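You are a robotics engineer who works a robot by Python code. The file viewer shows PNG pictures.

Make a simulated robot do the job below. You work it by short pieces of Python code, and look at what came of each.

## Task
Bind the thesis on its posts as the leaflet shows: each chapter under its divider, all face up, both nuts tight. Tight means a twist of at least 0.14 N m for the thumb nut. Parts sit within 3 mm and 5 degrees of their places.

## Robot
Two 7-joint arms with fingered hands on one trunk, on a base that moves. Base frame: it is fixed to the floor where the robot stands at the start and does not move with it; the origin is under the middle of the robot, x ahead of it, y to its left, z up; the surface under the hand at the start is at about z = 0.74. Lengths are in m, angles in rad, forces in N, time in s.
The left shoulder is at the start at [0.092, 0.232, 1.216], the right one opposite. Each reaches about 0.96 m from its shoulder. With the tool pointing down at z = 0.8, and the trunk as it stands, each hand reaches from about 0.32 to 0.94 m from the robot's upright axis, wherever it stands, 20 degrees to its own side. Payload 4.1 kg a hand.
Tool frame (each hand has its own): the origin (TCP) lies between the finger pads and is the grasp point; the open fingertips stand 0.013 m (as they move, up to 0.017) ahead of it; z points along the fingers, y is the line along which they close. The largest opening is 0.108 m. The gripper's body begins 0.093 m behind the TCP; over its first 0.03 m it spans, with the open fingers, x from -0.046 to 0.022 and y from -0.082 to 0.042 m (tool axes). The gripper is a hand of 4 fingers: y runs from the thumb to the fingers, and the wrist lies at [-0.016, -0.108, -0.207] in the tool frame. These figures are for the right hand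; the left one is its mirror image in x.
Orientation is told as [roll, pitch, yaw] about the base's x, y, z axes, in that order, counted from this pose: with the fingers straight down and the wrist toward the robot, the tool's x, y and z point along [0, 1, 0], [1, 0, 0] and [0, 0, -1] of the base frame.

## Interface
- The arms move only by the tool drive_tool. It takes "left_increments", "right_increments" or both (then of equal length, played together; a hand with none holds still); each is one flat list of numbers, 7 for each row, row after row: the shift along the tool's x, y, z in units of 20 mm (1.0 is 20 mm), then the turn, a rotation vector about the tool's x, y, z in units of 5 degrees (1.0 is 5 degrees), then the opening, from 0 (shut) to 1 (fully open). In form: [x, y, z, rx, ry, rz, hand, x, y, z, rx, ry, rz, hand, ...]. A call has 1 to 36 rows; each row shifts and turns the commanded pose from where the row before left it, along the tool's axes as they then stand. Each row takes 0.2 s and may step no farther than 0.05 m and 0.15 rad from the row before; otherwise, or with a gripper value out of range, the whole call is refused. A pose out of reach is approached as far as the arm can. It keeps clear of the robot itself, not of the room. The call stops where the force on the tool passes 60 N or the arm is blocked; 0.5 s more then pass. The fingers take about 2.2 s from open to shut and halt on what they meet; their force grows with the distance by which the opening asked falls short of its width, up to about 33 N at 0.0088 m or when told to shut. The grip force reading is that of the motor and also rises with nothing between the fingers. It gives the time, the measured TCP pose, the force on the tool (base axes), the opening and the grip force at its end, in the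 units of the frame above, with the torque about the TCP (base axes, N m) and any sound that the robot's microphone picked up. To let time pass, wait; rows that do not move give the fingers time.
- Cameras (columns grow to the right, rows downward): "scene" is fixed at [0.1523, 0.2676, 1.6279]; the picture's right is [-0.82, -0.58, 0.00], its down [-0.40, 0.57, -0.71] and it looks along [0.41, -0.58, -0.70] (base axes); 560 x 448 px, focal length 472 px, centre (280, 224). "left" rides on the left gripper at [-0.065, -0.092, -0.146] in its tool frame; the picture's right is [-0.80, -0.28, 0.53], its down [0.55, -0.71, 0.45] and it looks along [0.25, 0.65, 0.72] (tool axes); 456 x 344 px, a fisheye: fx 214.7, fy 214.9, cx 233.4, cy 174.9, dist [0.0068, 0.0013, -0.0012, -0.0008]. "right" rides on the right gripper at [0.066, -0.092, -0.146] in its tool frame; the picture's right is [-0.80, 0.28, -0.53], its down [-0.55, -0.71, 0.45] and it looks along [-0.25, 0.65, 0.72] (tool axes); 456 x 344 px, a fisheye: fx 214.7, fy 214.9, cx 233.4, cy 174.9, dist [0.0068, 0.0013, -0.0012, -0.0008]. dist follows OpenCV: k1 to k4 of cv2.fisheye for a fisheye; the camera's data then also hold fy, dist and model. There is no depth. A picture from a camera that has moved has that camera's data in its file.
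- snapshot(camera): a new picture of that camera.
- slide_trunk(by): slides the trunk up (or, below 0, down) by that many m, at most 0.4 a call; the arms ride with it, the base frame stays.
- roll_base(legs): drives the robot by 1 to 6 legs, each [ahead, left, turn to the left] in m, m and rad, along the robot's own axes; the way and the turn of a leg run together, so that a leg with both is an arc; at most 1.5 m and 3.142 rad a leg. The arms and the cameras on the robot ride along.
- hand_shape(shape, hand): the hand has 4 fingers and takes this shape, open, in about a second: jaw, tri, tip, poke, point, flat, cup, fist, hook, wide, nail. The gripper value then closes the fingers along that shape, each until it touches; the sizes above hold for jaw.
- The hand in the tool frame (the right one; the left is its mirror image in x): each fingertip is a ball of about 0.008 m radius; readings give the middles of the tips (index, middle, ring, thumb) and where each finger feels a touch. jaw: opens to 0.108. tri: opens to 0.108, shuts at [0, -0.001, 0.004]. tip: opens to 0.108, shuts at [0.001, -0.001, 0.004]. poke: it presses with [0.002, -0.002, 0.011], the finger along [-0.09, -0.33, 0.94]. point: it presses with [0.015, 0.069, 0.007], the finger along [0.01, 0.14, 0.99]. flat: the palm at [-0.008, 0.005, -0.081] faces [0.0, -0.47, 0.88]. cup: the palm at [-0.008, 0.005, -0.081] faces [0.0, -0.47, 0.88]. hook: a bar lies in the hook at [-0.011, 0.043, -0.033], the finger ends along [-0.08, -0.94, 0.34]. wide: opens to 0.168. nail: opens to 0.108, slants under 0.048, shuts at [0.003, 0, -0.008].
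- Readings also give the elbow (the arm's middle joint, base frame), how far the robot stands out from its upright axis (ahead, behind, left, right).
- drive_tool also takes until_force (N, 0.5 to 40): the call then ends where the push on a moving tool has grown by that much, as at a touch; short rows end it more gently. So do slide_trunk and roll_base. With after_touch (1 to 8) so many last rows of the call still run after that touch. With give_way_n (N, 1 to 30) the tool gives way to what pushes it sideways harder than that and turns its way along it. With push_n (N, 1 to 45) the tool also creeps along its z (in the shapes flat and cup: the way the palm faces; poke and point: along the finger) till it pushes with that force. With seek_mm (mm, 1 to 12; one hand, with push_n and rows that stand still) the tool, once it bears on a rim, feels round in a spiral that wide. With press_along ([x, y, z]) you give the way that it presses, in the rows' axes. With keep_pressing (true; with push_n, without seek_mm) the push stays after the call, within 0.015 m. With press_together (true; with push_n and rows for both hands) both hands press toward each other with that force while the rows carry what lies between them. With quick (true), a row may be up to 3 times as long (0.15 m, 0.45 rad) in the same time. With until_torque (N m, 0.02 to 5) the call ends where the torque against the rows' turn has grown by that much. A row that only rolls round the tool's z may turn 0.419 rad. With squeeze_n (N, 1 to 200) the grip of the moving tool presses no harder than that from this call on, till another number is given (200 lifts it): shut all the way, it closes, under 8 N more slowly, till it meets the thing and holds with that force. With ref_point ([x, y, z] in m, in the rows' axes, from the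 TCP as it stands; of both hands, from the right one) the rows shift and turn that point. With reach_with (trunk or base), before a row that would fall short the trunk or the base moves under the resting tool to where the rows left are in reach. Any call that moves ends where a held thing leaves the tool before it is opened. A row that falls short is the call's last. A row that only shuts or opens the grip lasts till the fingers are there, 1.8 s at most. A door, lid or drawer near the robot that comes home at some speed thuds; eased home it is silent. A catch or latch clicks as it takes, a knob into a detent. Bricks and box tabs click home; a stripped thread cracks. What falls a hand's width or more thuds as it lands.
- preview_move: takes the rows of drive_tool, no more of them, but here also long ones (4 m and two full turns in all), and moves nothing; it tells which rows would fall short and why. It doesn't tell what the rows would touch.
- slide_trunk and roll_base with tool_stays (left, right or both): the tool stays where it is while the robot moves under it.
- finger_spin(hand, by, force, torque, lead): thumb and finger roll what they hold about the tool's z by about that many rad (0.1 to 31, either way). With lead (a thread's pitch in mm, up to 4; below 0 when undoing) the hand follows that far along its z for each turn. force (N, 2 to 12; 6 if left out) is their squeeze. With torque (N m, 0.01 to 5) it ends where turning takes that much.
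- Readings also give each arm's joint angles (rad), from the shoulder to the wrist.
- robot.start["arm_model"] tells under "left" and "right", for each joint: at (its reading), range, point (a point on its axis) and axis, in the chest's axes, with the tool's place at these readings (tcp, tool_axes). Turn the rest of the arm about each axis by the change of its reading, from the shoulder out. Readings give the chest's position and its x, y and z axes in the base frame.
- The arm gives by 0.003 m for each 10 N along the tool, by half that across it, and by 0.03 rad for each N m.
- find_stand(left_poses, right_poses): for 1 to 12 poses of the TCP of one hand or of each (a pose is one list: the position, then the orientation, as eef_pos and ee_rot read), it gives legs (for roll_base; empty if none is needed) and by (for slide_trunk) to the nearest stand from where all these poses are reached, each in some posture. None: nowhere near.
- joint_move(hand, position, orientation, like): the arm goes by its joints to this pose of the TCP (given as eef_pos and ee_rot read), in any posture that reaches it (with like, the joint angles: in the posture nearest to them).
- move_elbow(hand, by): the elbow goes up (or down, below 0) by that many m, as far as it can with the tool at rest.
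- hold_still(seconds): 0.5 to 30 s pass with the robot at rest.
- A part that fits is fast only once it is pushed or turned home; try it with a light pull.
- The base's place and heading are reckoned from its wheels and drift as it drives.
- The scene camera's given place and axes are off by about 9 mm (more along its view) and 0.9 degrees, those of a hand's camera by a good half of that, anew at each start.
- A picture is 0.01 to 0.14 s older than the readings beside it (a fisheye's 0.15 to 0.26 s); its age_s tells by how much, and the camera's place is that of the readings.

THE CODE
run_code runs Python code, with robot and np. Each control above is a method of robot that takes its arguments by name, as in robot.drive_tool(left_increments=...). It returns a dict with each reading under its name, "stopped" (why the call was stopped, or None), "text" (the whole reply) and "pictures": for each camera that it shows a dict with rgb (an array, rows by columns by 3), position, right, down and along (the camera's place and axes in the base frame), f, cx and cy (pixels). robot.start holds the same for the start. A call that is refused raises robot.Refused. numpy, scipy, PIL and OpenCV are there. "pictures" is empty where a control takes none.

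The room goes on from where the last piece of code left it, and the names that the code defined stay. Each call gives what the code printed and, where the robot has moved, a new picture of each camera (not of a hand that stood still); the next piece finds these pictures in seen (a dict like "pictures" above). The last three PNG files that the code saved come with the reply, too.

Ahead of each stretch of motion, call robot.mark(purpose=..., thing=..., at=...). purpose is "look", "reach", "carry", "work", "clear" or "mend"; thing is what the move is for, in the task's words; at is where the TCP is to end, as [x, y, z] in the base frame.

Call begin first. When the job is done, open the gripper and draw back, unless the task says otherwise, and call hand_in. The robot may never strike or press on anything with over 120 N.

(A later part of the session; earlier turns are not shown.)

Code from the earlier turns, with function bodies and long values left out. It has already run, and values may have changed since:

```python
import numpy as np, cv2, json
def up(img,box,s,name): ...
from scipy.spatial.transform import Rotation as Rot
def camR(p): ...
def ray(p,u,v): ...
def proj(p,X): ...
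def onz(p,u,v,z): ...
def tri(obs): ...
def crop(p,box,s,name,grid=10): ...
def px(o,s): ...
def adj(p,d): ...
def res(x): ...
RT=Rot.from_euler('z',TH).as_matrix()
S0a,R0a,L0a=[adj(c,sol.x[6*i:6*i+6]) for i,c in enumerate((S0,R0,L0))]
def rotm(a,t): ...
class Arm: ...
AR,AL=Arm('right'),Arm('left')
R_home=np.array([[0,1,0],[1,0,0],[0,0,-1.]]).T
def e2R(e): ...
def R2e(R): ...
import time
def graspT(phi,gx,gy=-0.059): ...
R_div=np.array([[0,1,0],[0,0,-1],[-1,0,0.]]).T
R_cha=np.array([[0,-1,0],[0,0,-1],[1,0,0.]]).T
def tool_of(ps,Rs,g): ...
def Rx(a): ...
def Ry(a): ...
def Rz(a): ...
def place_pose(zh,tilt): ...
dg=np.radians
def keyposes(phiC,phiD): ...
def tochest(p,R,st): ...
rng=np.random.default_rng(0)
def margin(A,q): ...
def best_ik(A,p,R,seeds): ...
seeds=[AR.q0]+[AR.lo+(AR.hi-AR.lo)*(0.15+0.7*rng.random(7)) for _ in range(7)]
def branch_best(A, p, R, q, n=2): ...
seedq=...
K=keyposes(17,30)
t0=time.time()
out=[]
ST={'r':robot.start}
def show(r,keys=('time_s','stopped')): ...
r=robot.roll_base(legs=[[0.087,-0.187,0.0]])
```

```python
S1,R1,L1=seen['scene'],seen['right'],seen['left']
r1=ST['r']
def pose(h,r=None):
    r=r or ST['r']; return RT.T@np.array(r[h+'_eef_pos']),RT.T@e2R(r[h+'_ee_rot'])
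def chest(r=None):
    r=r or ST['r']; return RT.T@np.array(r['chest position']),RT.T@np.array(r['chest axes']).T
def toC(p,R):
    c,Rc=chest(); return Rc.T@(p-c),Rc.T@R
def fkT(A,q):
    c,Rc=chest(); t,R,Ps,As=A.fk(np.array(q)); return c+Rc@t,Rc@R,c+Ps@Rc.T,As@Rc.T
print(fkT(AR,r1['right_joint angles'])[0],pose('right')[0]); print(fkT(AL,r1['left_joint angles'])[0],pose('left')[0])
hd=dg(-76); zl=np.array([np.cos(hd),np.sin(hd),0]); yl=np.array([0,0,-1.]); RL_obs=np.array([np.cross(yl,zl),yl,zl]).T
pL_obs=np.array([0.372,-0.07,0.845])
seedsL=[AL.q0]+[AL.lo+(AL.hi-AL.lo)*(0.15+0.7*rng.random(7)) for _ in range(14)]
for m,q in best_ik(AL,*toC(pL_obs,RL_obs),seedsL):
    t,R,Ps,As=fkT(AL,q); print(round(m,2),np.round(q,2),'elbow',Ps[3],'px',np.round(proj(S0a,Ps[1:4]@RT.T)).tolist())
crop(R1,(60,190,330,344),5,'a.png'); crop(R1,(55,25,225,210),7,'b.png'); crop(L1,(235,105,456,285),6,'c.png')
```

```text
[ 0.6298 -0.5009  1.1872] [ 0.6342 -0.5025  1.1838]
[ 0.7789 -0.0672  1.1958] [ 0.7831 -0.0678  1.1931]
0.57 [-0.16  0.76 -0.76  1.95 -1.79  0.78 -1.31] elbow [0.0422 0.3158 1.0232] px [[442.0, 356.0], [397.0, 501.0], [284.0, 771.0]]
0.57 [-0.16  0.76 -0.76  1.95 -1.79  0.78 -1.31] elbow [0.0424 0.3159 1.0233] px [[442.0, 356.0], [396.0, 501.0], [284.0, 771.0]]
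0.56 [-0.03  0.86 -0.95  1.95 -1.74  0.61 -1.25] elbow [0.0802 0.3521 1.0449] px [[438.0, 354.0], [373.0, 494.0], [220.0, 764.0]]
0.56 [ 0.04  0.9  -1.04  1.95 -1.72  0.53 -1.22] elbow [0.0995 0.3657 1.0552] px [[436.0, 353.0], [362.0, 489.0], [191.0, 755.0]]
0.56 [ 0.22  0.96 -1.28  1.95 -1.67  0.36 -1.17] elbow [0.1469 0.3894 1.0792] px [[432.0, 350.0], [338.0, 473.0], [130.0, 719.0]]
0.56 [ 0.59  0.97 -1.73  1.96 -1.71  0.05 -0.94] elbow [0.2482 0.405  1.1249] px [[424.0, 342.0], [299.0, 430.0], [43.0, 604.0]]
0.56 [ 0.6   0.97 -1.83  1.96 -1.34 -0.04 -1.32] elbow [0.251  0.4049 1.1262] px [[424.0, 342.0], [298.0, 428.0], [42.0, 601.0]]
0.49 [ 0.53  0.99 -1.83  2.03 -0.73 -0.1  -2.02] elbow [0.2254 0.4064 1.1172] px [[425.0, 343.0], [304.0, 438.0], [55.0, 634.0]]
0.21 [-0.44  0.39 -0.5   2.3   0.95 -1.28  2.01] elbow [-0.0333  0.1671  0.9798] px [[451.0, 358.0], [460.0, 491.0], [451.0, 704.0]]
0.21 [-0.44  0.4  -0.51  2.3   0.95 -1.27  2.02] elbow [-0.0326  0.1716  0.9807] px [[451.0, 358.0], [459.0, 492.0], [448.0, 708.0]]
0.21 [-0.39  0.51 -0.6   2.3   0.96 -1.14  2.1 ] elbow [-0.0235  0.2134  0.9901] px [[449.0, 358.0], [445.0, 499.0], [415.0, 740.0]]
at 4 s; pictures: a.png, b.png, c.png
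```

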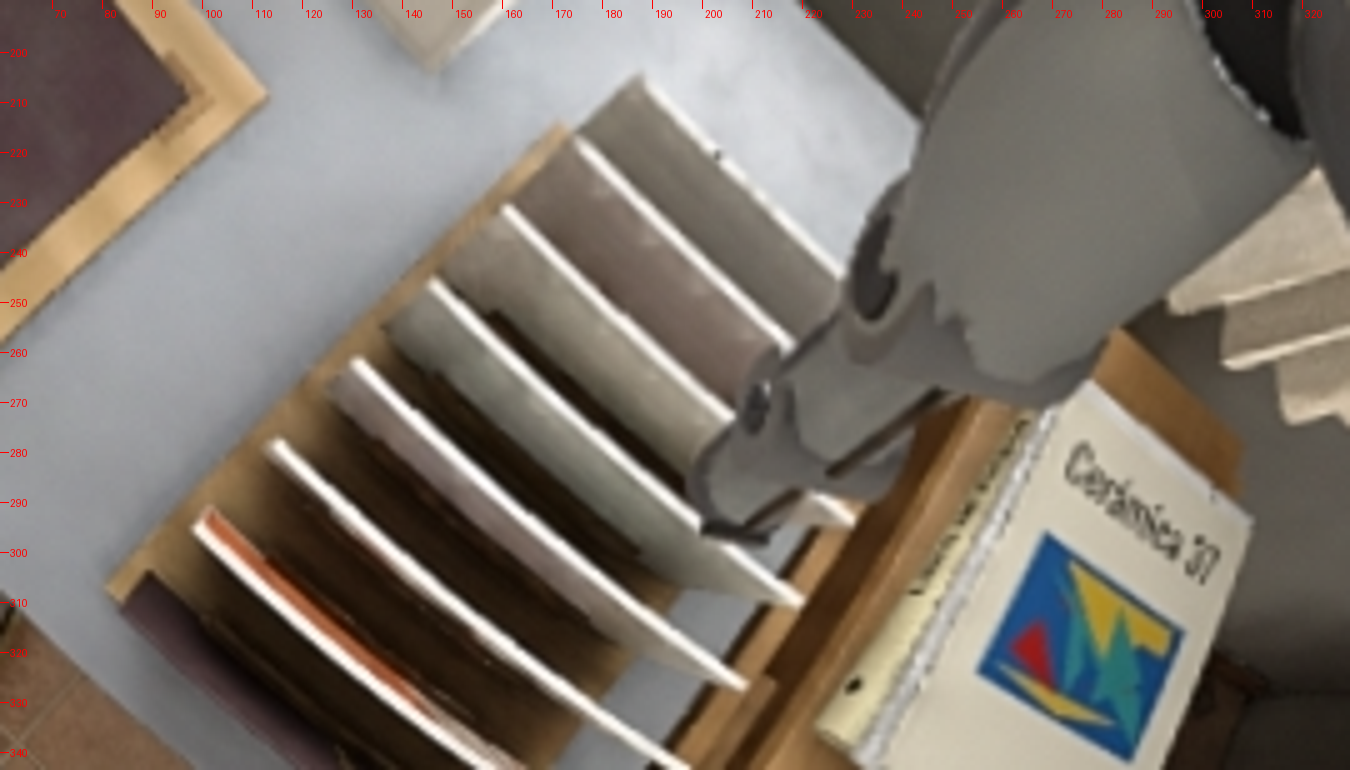

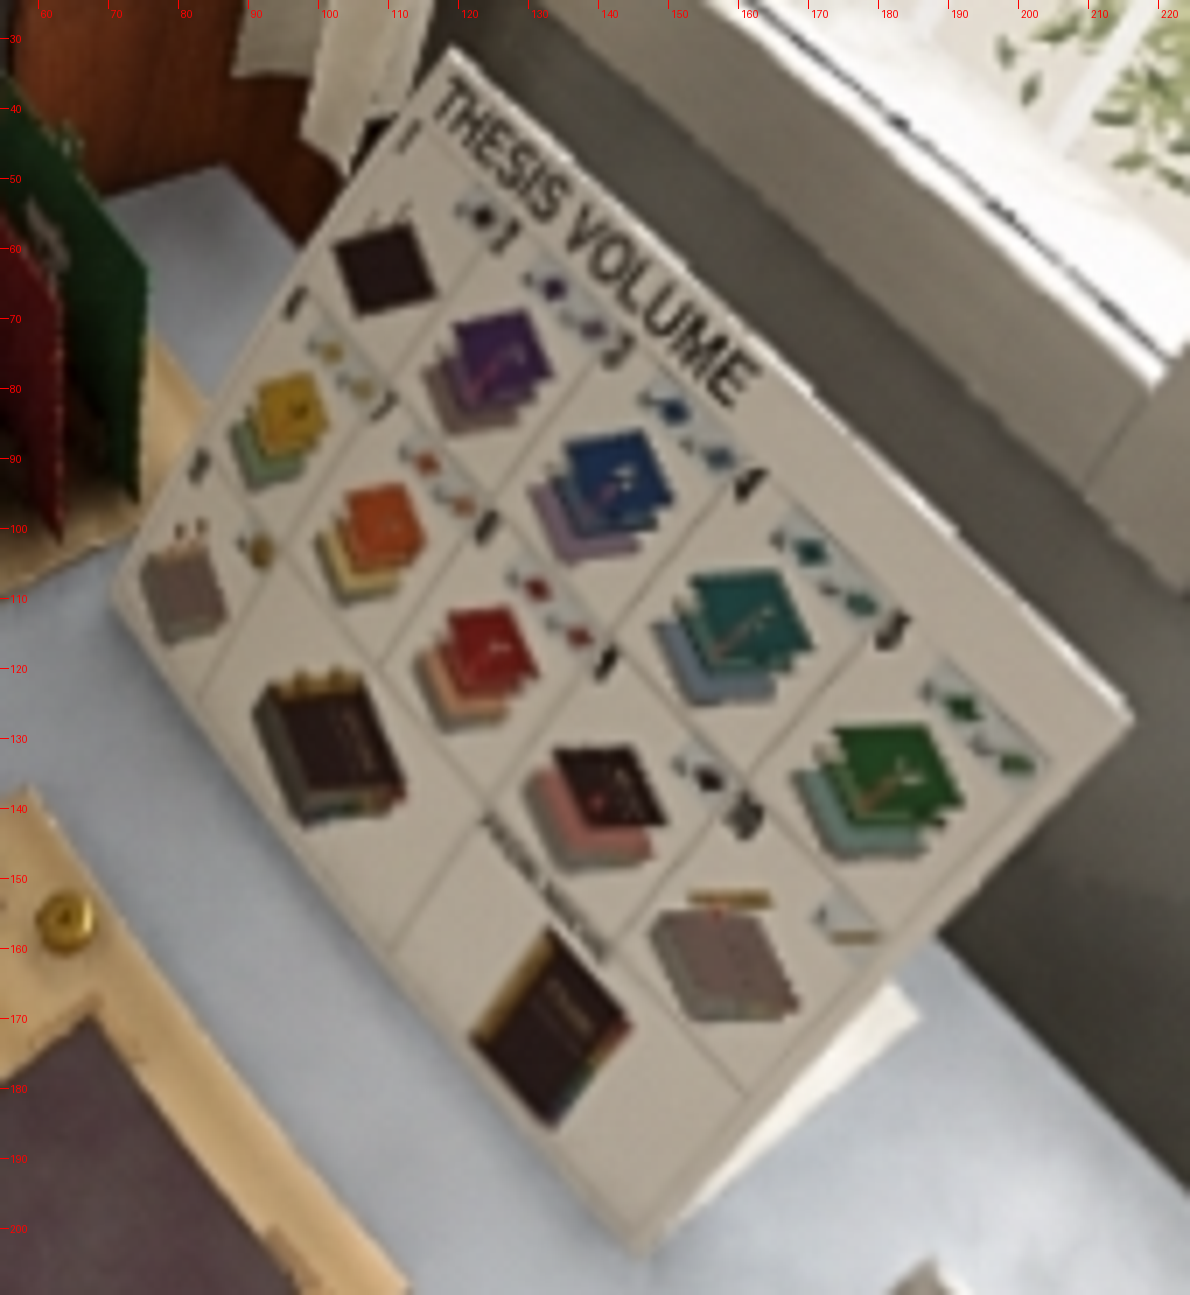

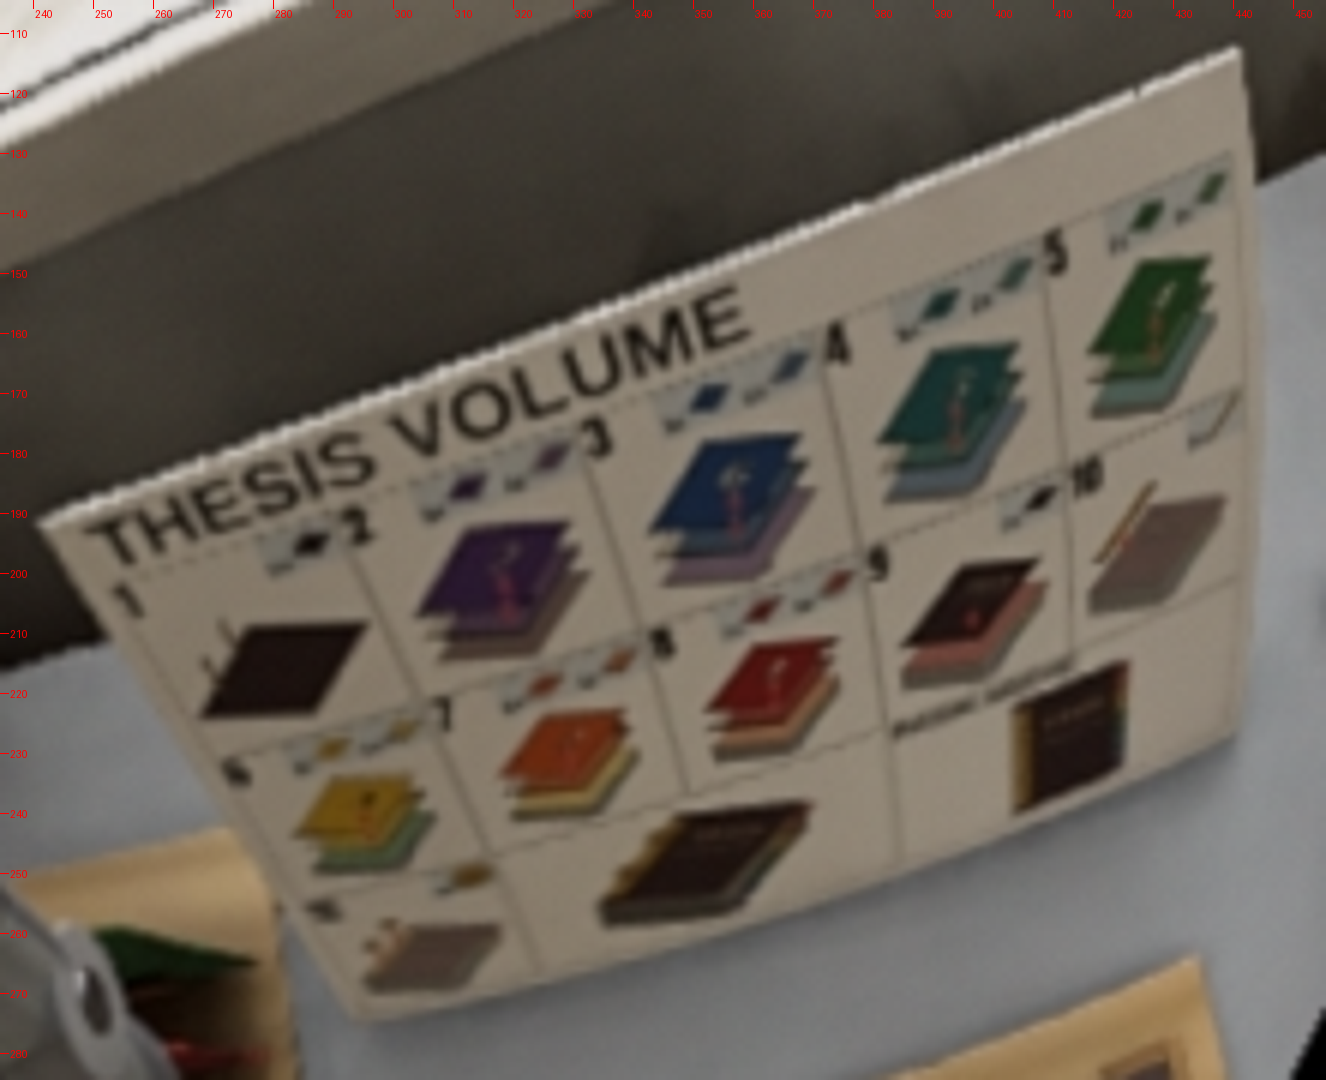

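```python
from scipy.interpolate import CubicSpline, PchipInterpolator
from scipy.spatial.transform import RotationSpline, Slerp
def ang(Ra,Rb): return np.linalg.norm(Rot.from_matrix(Ra.T@Rb).as_rotvec())
def dense(wps,n=300):
    P=np.array([w[0] for w in wps]); Rs=Rot.from_matrix([w[1] for w in wps]); O=np.array([w[2] for w in wps])
    d=[max(np.linalg.norm(P[i+1]-P[i]),ang(wps[i][1],wps[i+1][1])/3,1e-4) for i in range(len(wps)-1)]
    s=np.r_[0,np.cumsum(d)]; ss=np.linspace(0,s[-1],n)
    Pp=PchipInterpolator(s,P)(ss)
    Q=Rs.as_quat()
    for i in range(1,len(Q)):
        if Q[i]@Q[i-1]<0: Q[i]*=-1
    Qq=PchipInterpolator(s,Q)(ss); Qq/=np.linalg.norm(Qq,axis=1)[:,None]
    return Pp,Rot.from_quat(Qq),np.interp(ss,s,O)
def path(wps,v=0.04,w=0.125,n=None,ease=True):
    Pp,Rr,O=dense(wps,600)
    c=np.maximum(np.linalg.norm(np.diff(Pp,axis=0),axis=1)/v,(Rr[:-1].inv()*Rr[1:]).magnitude()/w)+1e-9
    C=np.r_[0,np.cumsum(c)]
    N=n or max(2,int(np.ceil(C[-1]+(1.7 if ease else 0))))
    wt=np.ones(N)
    if ease and N>=4: wt[0]=wt[-1]=0.4; wt[1]=wt[-2]=0.8
    tt=np.cumsum(wt)/wt.sum()*C[-1]; ii=np.interp(tt,C,np.arange(len(C)))
    sl=Slerp(np.arange(len(C)),Rr)
    return [(np.array([np.interp(i,np.arange(len(C)),Pp[:,k]) for k in range(3)]),sl(min(i,len(C)-1)).as_matrix(),float(np.interp(i,np.arange(len(C)),O))) for i in ii]
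def rows(p0,R0,pl):
    out=[];p,R=p0,R0
    for pn,Rn,o in pl:
        out+=list(R.T@(pn-p)/0.02)+list(Rot.from_matrix(R.T@Rn).as_rotvec()/dg(5))+[float(np.clip(o,0,1))]; p,R=pn,Rn
    return [float(x) for x in out]
def boxd(X,c,h,R=np.eye(3)):
    q=np.abs((X-c)@R)-h; return np.linalg.norm(np.maximum(q,0),axis=-1)+np.minimum(q.max(-1),0)
lfR=Ry(dg(31.3))
OBS={'crack':(np.array([0.611,-0.568,0.825]),np.array([0.162,0.105,0.075]),np.eye(3)),
'drack':(np.array([0.669,0.17,0.83]),np.array([0.14,0.105,0.082]),np.eye(3)),
'leaf':(np.array([0.838,-0.183,0.879]),np.array([0.004,0.208,0.152]),lfR),
'table':(np.array([0.69,-0.2,0.70]),np.array([0.305,0.53,0.043]),np.eye(3)),
'board':(np.array([0.542,-0.195,0.745]),np.array([0.138,0.143,0.009]),np.eye(3)),
'wall':(np.array([1.1,-0.2,1.0]),np.array([0.1,1,1]),np.eye(3))}
HS={'cam':([0.066,-0.095,-0.152],0.024),'ring':([-0.016,-0.062,-0.146],0.042),'palm':([-0.013,-0.025,-0.105],0.04),'knI':([0.008,0.022,-0.065],0.019),'knR':([-0.034,0.022,-0.065],0.019),'thenar':([-0.005,-0.05,-0.075],0.024),'wrist':([-0.016,-0.108,-0.207],0.063)}
def spheres(A,q,p=None,R=None):
    t,Rr,Ps,As=fkT(A,q)
    if p is not None: Ps=Ps+(p-t); t=p; Rr=R
    m=np.array([1 if A.h=='right' else -1,1,1]); S={k:(t+Rr@(np.array(c)*m),r) for k,(c,r) in HS.items()}
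    e=Ps[4]+As[4]*((Ps[5]-Ps[4])@As[4])
    for i,f in enumerate((0,0.33,0.66,1)): S['fore%d'%i]=(Ps[4]*(1-f)+e*f,0.05 if f<1 else 0.045)
    S['elbow']=(Ps[3],0.07); return S
def clear(A,q,p=None,R=None,n=3):
    S=spheres(A,q,p,R); L=[(round(float(boxd(c,*OBS[o])-r),3),k,o) for k,(c,r) in S.items() for o in OBS]
    return sorted(L)[:n]
def track(A,pl,q):
    Q=[]
    for p,R,o in pl:
        q,e=A.ik(*toC(p,R),q,it=14,null=0.02); Q.append((q,e))
    return Q
for phi in(10,17,25,35,45):
    g=graspT(dg(phi),-0.068)
    p,R=tool_of(*place_pose(0.785,dg(10)),g); q,e=AR.ik(*toC(p,R),seedq['place'],null=0.3)
    print(phi,'place',np.round(q,2),clear(AR,q,p,R))
    for u in(0.724,0.77):
        p,R=tool_of(np.array([u,-0.568,0.825]),R_cha,g); q,e=AR.ik(*toC(p,R),seedq['G0'],null=0.3)
        print('   ',u,np.round(q,2),round(e,4),[c for c in clear(AR,q,p,R,12) if c[2]!='crack'][:2])
```

```text
10 place [-0.14  1.2  -0.99  1.9  -1.45  0.16 -1.32] [(-0.026, 'fore3', 'crack'), (-0.008, 'wrist', 'crack'), (-0.001, 'ring', 'crack')]
    0.724 [ 1.06  1.11 -1.63  1.1  -1.25  1.61  0.42] 0.0001 [(0.061, 'wrist', 'leaf'), (0.093, 'ring', 'leaf')]
    0.77 [ 1.09  1.   -1.65  0.85 -1.24  1.68  0.3 ] 0.0001 [(0.037, 'wrist', 'leaf'), (0.059, 'wrist', 'wall')]
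17 place [-0.31  1.11 -0.75  1.93 -1.85  0.24 -0.94] [(-0.018, 'fore3', 'crack'), (0.006, 'wrist', 'crack'), (0.011, 'cam', 'crack')]
    0.724 [ 1.1   1.07 -1.69  1.1  -1.3   1.64  0.52] 0.0001 [(0.047, 'wrist', 'leaf'), (0.08, 'fore3', 'leaf')]
    0.77 [ 1.12  0.96 -1.69  0.85 -1.29  1.7   0.39] 0.0001 [(0.019, 'wrist', 'leaf'), (0.048, 'ring', 'leaf')]
25 place [-0.54  0.87 -0.43  1.97 -2.03  0.4  -0.92] [(0.01, 'cam', 'crack'), (0.011, 'fore3', 'crack'), (0.02, 'knR', 'board')]
    0.724 [ 1.13  1.01 -1.75  1.08 -1.34  1.67  0.63] 0.0001 [(0.035, 'wrist', 'leaf'), (0.054, 'fore3', 'leaf')]
    0.77 [ 1.14  0.91 -1.74  0.82 -1.34  1.73  0.48] 0.0001 [(0.002, 'wrist', 'leaf'), (0.034, 'ring', 'leaf')]
35 place [-0.7   0.57 -0.21  2.   -2.16  0.52 -0.98] [(0.013, 'cam', 'crack'), (0.017, 'knR', 'board'), (0.026, 'knI', 'board')]
    0.724 [ 1.16  0.93 -1.82  1.03 -1.39  1.73  0.74] 0.0001 [(0.023, 'fore3', 'leaf'), (0.024, 'wrist', 'leaf')]
    0.77 [ 1.16  0.82 -1.8   0.76 -1.41  1.78  0.58] 0.0001 [(-0.014, 'wrist', 'leaf'), (0.013, 'fore3', 'leaf')]
45 place [-0.8   0.31 -0.09  2.02 -2.25  0.54 -1.04] [(0.015, 'knR', 'board'), (0.023, 'knI', 'board'), (0.026, 'knR', 'table')]
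    0.724 [ 1.17  0.84 -1.89  0.95 -1.42  1.79  0.83] 0.0001 [(0.001, 'fore3', 'leaf'), (0.011, 'wrist', 'leaf')]
    0.77 [ 1.16  0.73 -1.85  0.67 -1.47  1.85  0.66] 0.0001 [(-0.028, 'wrist', 'leaf'), (-0.017, 'fore3', 'leaf')]
at 4 s; pictures: none, as the robot has not moved
```

```python
def preview(plR=None,plL=None):
    kw={}
    if plR is not None: kw['right_increments']=rows(*pose('right'),plR)
    if plL is not None: kw['left_increments']=rows(*pose('left'),plL)
    r=robot.preview_move(**kw); print(r['text']); return r
gB=graspT(dg(40),-0.072,-0.058)
pB,RB=tool_of(np.array([0.543,-0.568,0.825]),R_cha,gB)
p0,Rr0=pose('right'); pl0,Rl0=pose('left')
Rmid=Rz(dg(97))@R_home@rotm(np.array([0,1.,0]),dg(0))
Rmid=Rz(dg(-83))@RB
Rmid=Slerp([0,1],Rot.from_matrix([Rz(dg(83))@Rr0,Rmid]))(0.4).as_matrix()
wR=[(p0,Rr0,1.0),(np.array([0.60,-0.50,1.07]),Rmid,0.65),(pB+[0,0,0.085],RB,0.3)]
Rlm=Slerp([0,1],Rot.from_matrix([Rl0,RL_obs]))(0.55).as_matrix()
wL=[(pl0,Rl0,1.0),(np.array([0.50,-0.06,1.04]),Rlm,0.5),(pL_obs,RL_obs,0.05)]
plR=path(wR); n=len(plR); plL=path(wL,n=n); print(n,len(path(wL)))
for A,pl,h in((AR,plR,'right'),(AL,plL,'left')):
    for (q,e),(p,R,o) in list(zip(track(A,pl,ST['r'][h+'_joint angles']),pl))[::3]: print(h,p,np.round(q,2),round(e,4),clear(A,q,p,R,1))
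r=preview(plR,plL); print({k:v for k,v in r.items() if k!='text'})
```

```text
26 19
right [ 0.6336 -0.5024  1.1804] [ 0.27  2.52 -0.98  2.42  0.18 -0.    1.9 ] 0.0 [(0.316, 'knR', 'wall')]
right [ 0.628  -0.502   1.1556] [ 0.26  2.39 -1.    2.28  0.06  0.28  1.71] 0.0 [(0.298, 'knR', 'crack')]
right [ 0.6203 -0.5015  1.1277] [ 0.13  2.25 -0.88  2.1  -0.09  0.58  1.59] 0.0 [(0.267, 'knR', 'crack')]
right [ 0.6107 -0.5008  1.0986] [-0.06  2.04 -0.57  1.89 -0.38  0.9   1.6 ] 0.0 [(0.235, 'knR', 'crack')]
right [ 0.5994 -0.5     1.0684] [ 0.11  1.66 -0.46  1.71 -0.81  1.36  1.7 ] 0.0 [(0.202, 'knR', 'crack')]
right [ 0.5861 -0.499   1.0389] [ 0.34  1.51 -0.64  1.65 -1.    1.63  1.58] 0.0 [(0.17, 'knR', 'crack')]
right [ 0.572  -0.498   1.0127] [ 0.52  1.4  -0.81  1.67 -1.18  1.81  1.47] 0.0 [(0.139, 'knR', 'crack')]
right [ 0.5579 -0.497   0.9899] [ 0.66  1.31 -1.01  1.74 -1.37  1.93  1.4 ] 0.0 [(0.111, 'knR', 'crack')]
right [ 0.5449 -0.4961  0.9706] [ 0.78  1.23 -1.23  1.83 -1.53  2.    1.35] 0.0 [(0.087, 'knR', 'crack')]
left [ 0.7734 -0.0673  1.1901] [ 1.69  0.54 -1.26  1.46 -1.99  1.45 -1.82] 0.0 [(0.183, 'knI', 'wall')]
left [ 0.7066 -0.0643  1.1663] [ 1.64  0.64 -1.27  1.67 -1.87  1.45 -1.55] 0.0 [(0.245, 'knI', 'wall')]
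left [ 0.6385 -0.062   1.1353] [ 1.55  0.74 -1.27  1.87 -1.79  1.38 -1.28] 0.0 [(0.255, 'knR', 'drack')]
left [ 0.576  -0.0606  1.0991] [ 1.43  0.83 -1.28  2.05 -1.78  1.28 -1.04] 0.0 [(0.205, 'knR', 'drack')]
left [ 0.5204 -0.06    1.0581] [ 1.27  0.91 -1.29  2.19 -1.83  1.15 -0.82] 0.0 [(0.152, 'knR', 'drack')]
left [ 0.4723 -0.0604  1.0117] [ 1.06  0.97 -1.31  2.28 -1.94  1.   -0.66] 0.0 [(0.118, 'knR', 'drack')]
left [ 0.4314 -0.0624  0.9599] [ 0.81  1.01 -1.33  2.28 -2.06  0.81 -0.6 ] 0.0 [(0.096, 'knI', 'drack')]
left [ 0.3984 -0.0656  0.9053] [ 0.56  1.02 -1.36  2.18 -2.06  0.56 -0.66] 0.0 [(0.122, 'knI', 'drack')]
left [ 0.3748 -0.0694  0.8527] [ 0.47  0.99 -1.53  1.99 -1.79  0.21 -0.93] 0.0 [(0.072, 'knI', 'table')]
every row is in reach
left fingertips at the last pose, as now bent (base frame): [[0.351, -0.165, 0.783], [0.332, -0.165, 0.782], [0.314, -0.161, 0.782], [0.335, -0.163, 0.905]]
right fingertips at the last pose, as now bent (base frame): [[0.339, -0.609, 0.972], [0.341, -0.595, 0.96], [0.346, -0.579, 0.951], [0.46, -0.627, 0.963]]
{'stopped': None, 'every row is in reach': '', 'left fingertips at the last pose, as now bent (base frame)': [[0.351, -0.165, 0.783], [0.332, -0.165, 0.782], [0.314, -0.161, 0.782], [0.335, -0.163, 0.905]], 'right fingertips at the last pose, as now bent (base frame)': [[0.339, -0.609, 0.972], [0.341, -0.595, 0.96], [0.346, -0.579, 0.951], [0.46, -0.627, 0.963]], 'pictures': {}}
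at 4 s; pictures: scene
```

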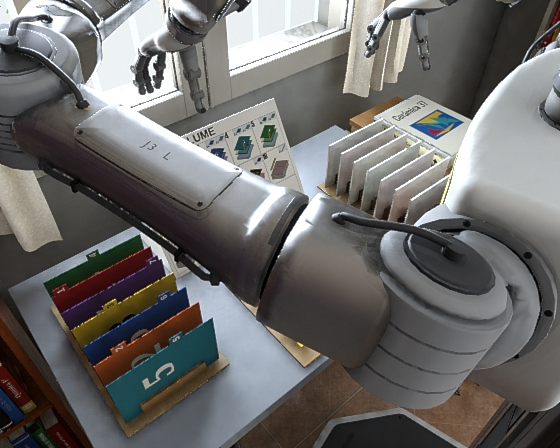

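```python
PICS=[]
def keep(r,tag):
    for c,p in r.get('pictures',{}).items():
        d=dict(p); d['cam']=c; d['tag']=tag
        if c!='scene': d['tool']=pose(c,r)
        PICS.append(d)
def go(plR=None,plL=None,tag='',quiet=False,**kw):
    if plR is not None: kw['right_increments']=rows(*pose('right'),plR)
    if plL is not None: kw['left_increments']=rows(*pose('left'),plL)
    r=robot.drive_tool(**kw); ST['r']=r; keep(r,tag)
    print('t',r['time_s'],'stopped',r['stopped'],{k:v for k,v in r.items() if 'sound' in k or 'heard' in k})
    for h,pl in(('right',plR),('left',plL)):
        if pl is not None:
            p,R=pose(h); print(h,p,'err mm',np.round((p-pl[-1][0])*1e3,1),'deg',np.round(np.degrees(Rot.from_matrix(R@pl[-1][1].T).as_rotvec()),2),'F',r[h+'_wrist_force'],'T',r[h+'_torque'],'open',r[h+'_opening'],r[h+'_grasp_force'],'q',r[h+'_joint angles'])
    return r
robot.mark(purpose='reach',thing='chapter 7',at=list(RT@pB))
r=go(plR,plL,'hoverB'); print(r['text']); print(list(r['pictures']))
```

```text
t 10.7 stopped None {}
right [ 0.5426 -0.495   0.9691] err mm [-0.4  1.   1.1] deg [ 0.01 -0.06  0.11] F [0.9, 0.0, 0.3] T [-0.01, -0.02, 0.01] open 0.0325 0.1 q [0.92, 1.241, -1.436, 1.866, -1.503, 1.908, 1.353]
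left [ 0.3725 -0.068   0.8451] err mm [0.5 2.  0.1] deg [-0.07  0.21  0.15] F [0.0, -0.1, -1.0] T [-0.04, 0.0, 0.0] open 0.0063 0.1 q [0.278, 0.977, -1.358, 1.962, -1.67, 0.3, -1.133]
time_s: 10.7
left_eef_pos: [0.3434, -0.1596, 0.8451]
left_ee_rot: [1.641, 1.567, -3.079]
left_wrist_force: [0.0, -0.1, -1.0]
left_torque: [-0.04, 0.0, 0.0]
left_opening: 0.0063
left_grasp_force: 0.1
left_shape: jaw
left_fingertips: [[-0.0082, 0.0108, 0.0043], [0.0107, 0.0096, 0.0041], [0.0271, 0.011, -0.0008], [-0.0013, -0.0109, 0.003]]
left_joint angles: [0.278, 0.977, -1.358, 1.962, -1.67, 0.3, -1.133]
left_elbow: [0.2561, 0.3429, 1.0873]
right_eef_pos: [0.4005, -0.6157, 0.9691]
right_ee_rot: [0.698, 0.001, 2.889]
right_wrist_force: [0.9, 0.0, 0.3]
right_torque: [-0.01, -0.02, 0.01]
right_opening: 0.0325
right_grasp_force: 0.1
right_shape: jaw
right_fingertips: [[0.0082, 0.0236, 0.0056], [-0.0094, 0.0243, 0.0041], [-0.0269, 0.0242, -0.0003], [-0.0022, -0.0245, 0.0028]]
right_joint angles: [0.92, 1.241, -1.436, 1.866, -1.503, 1.908, 1.353]
right_elbow: [0.375, -0.7511, 1.2655]
left joints allow a turn about the tool's z of: [3.316, -6.283]
right joints allow a turn about the tool's z of: [1.745, -2.967]
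trunk travel left (down, up): [-0.82, 0.12]
robot x, y, heading: [0.0872, -0.1897, -0.009]
stands out: [0.555, 0.289, 0.606, 0.638]
chest position: [0.0897, -0.1913, 1.3131]
chest axes: [[1.0, -0.0013, -0.0025], [0.0013, 1.0, 0.0004], [0.0025, -0.0004, 1.0]]
[]
at 11 s; pictures: scene, right, left
```

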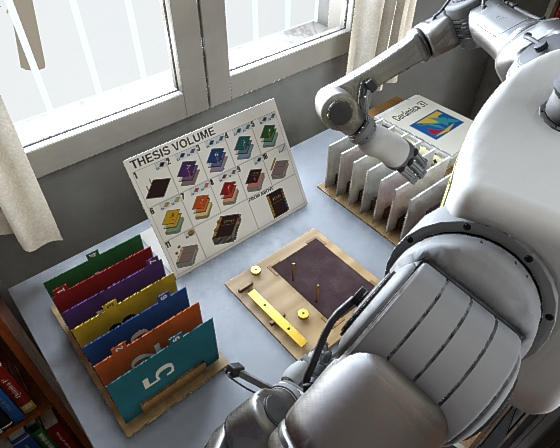

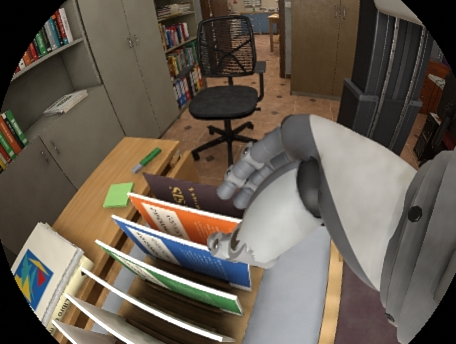

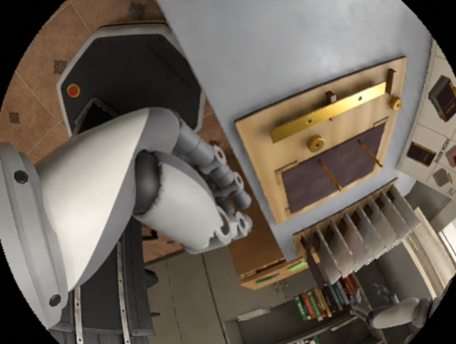

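```python
def snap(c,tag='',n=3,store=True):
    ims=[]
    for i in range(n):
        r=robot.snapshot(camera=c); p=r['pictures'][c]; ims.append(p['rgb'].astype(np.float32))
    d=dict(p); d['f32']=np.mean(ims,0); d['rgb']=np.clip(d['f32']+.5,0,255).astype(np.uint8); d['cam']=c; d['tag']=tag
    if c!='scene': d['tool']=pose(c)
    if store: PICS.append(d)
    return d
S2,R2,L2=snap('scene','hoverB'),snap('right','hoverB'),snap('left','obs0')
print(robot.snapshot(camera='right')['text'])
crop(R2,(45,165,275,344),6,'a.png'); crop(L2,(225,45,425,290),5,'b.png'); crop(S2,(300,20,520,250),5,'c.png')
```

```text
taken
at 11 s; pictures: a.png, b.png, c.png
```

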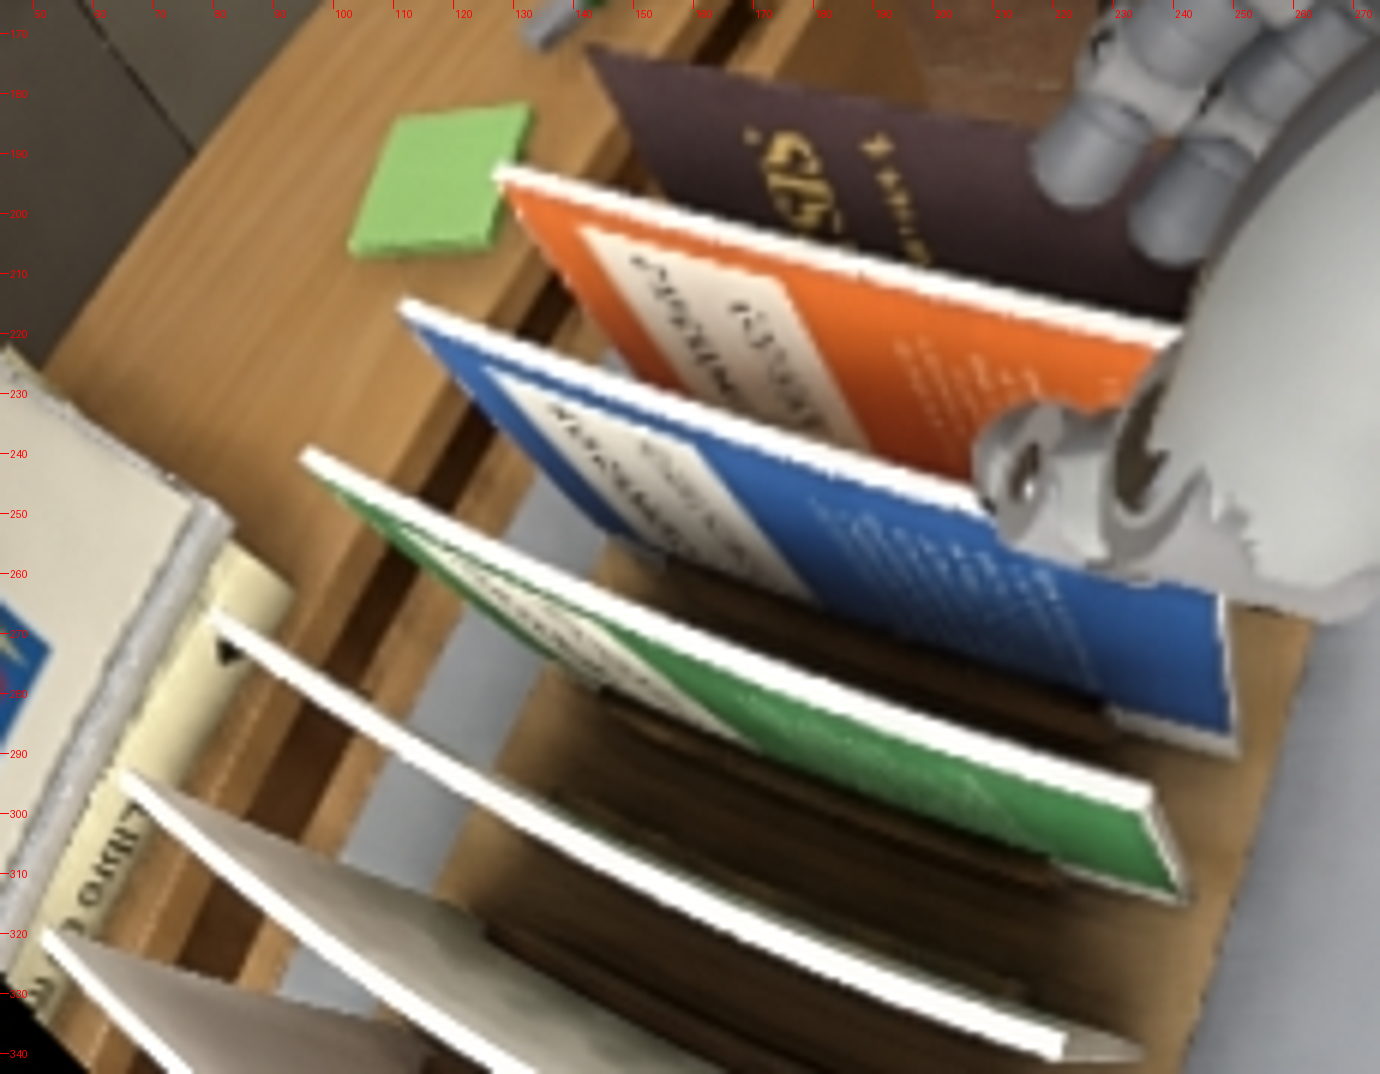

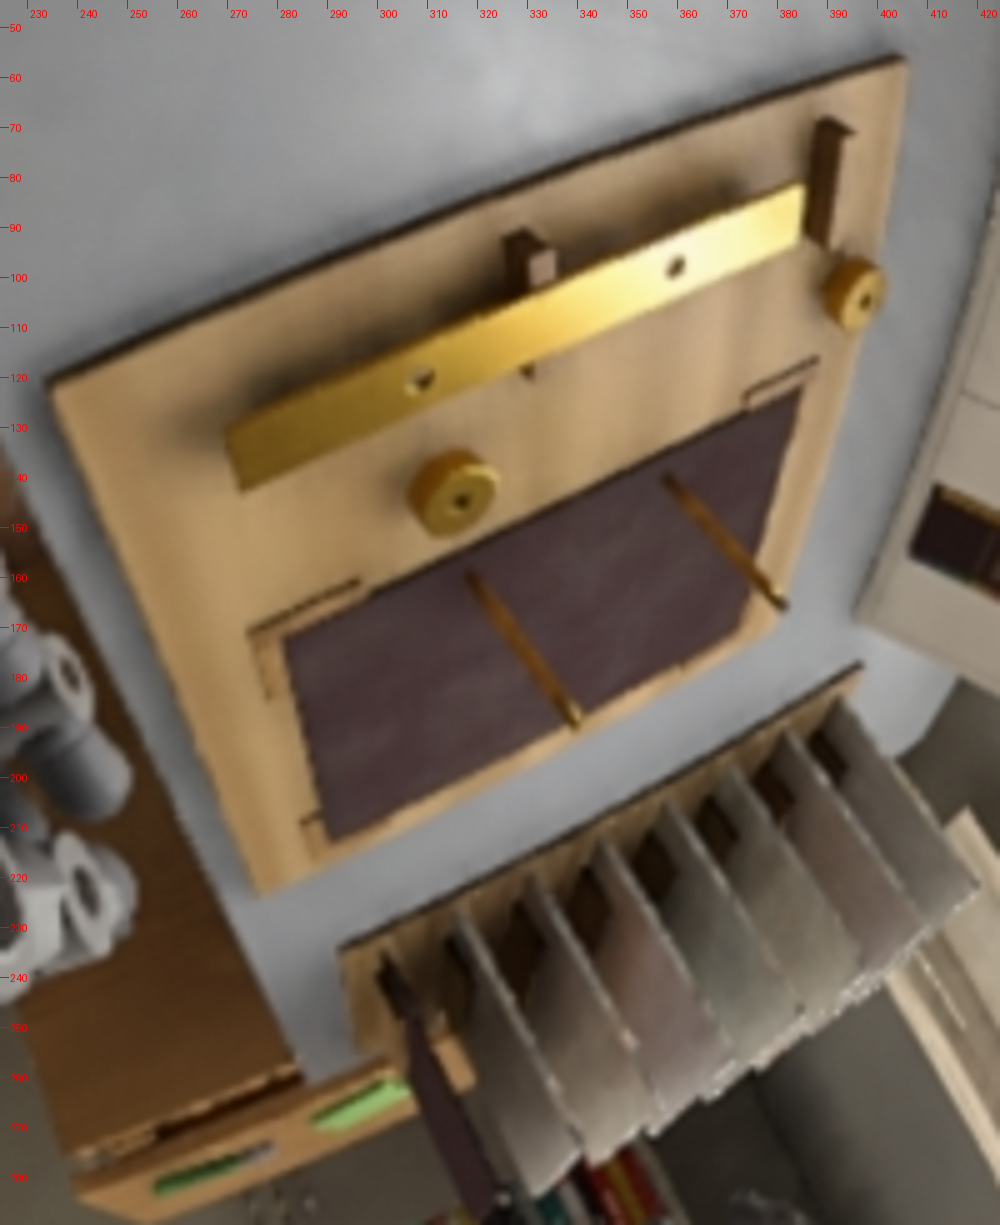

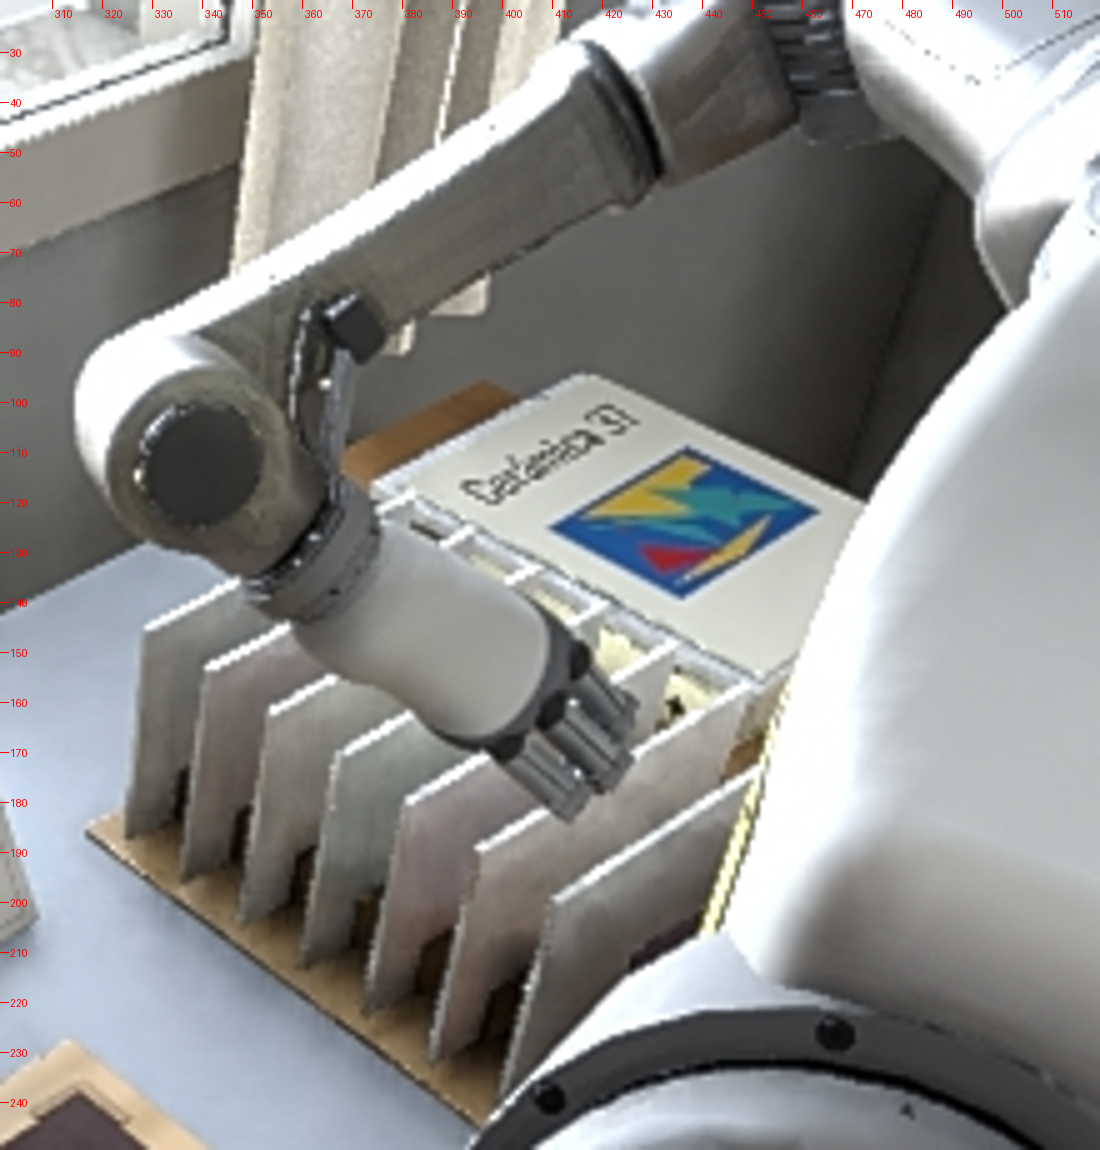

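```python
crop(S2,(112,88,322,288),6,'a.png'); crop(R1,(0,135,125,290),8,'b.png'); crop(L1,(320,255,456,344),8,'c.png')
```

```text
at 11 s; pictures: a.png, b.png, c.png
```

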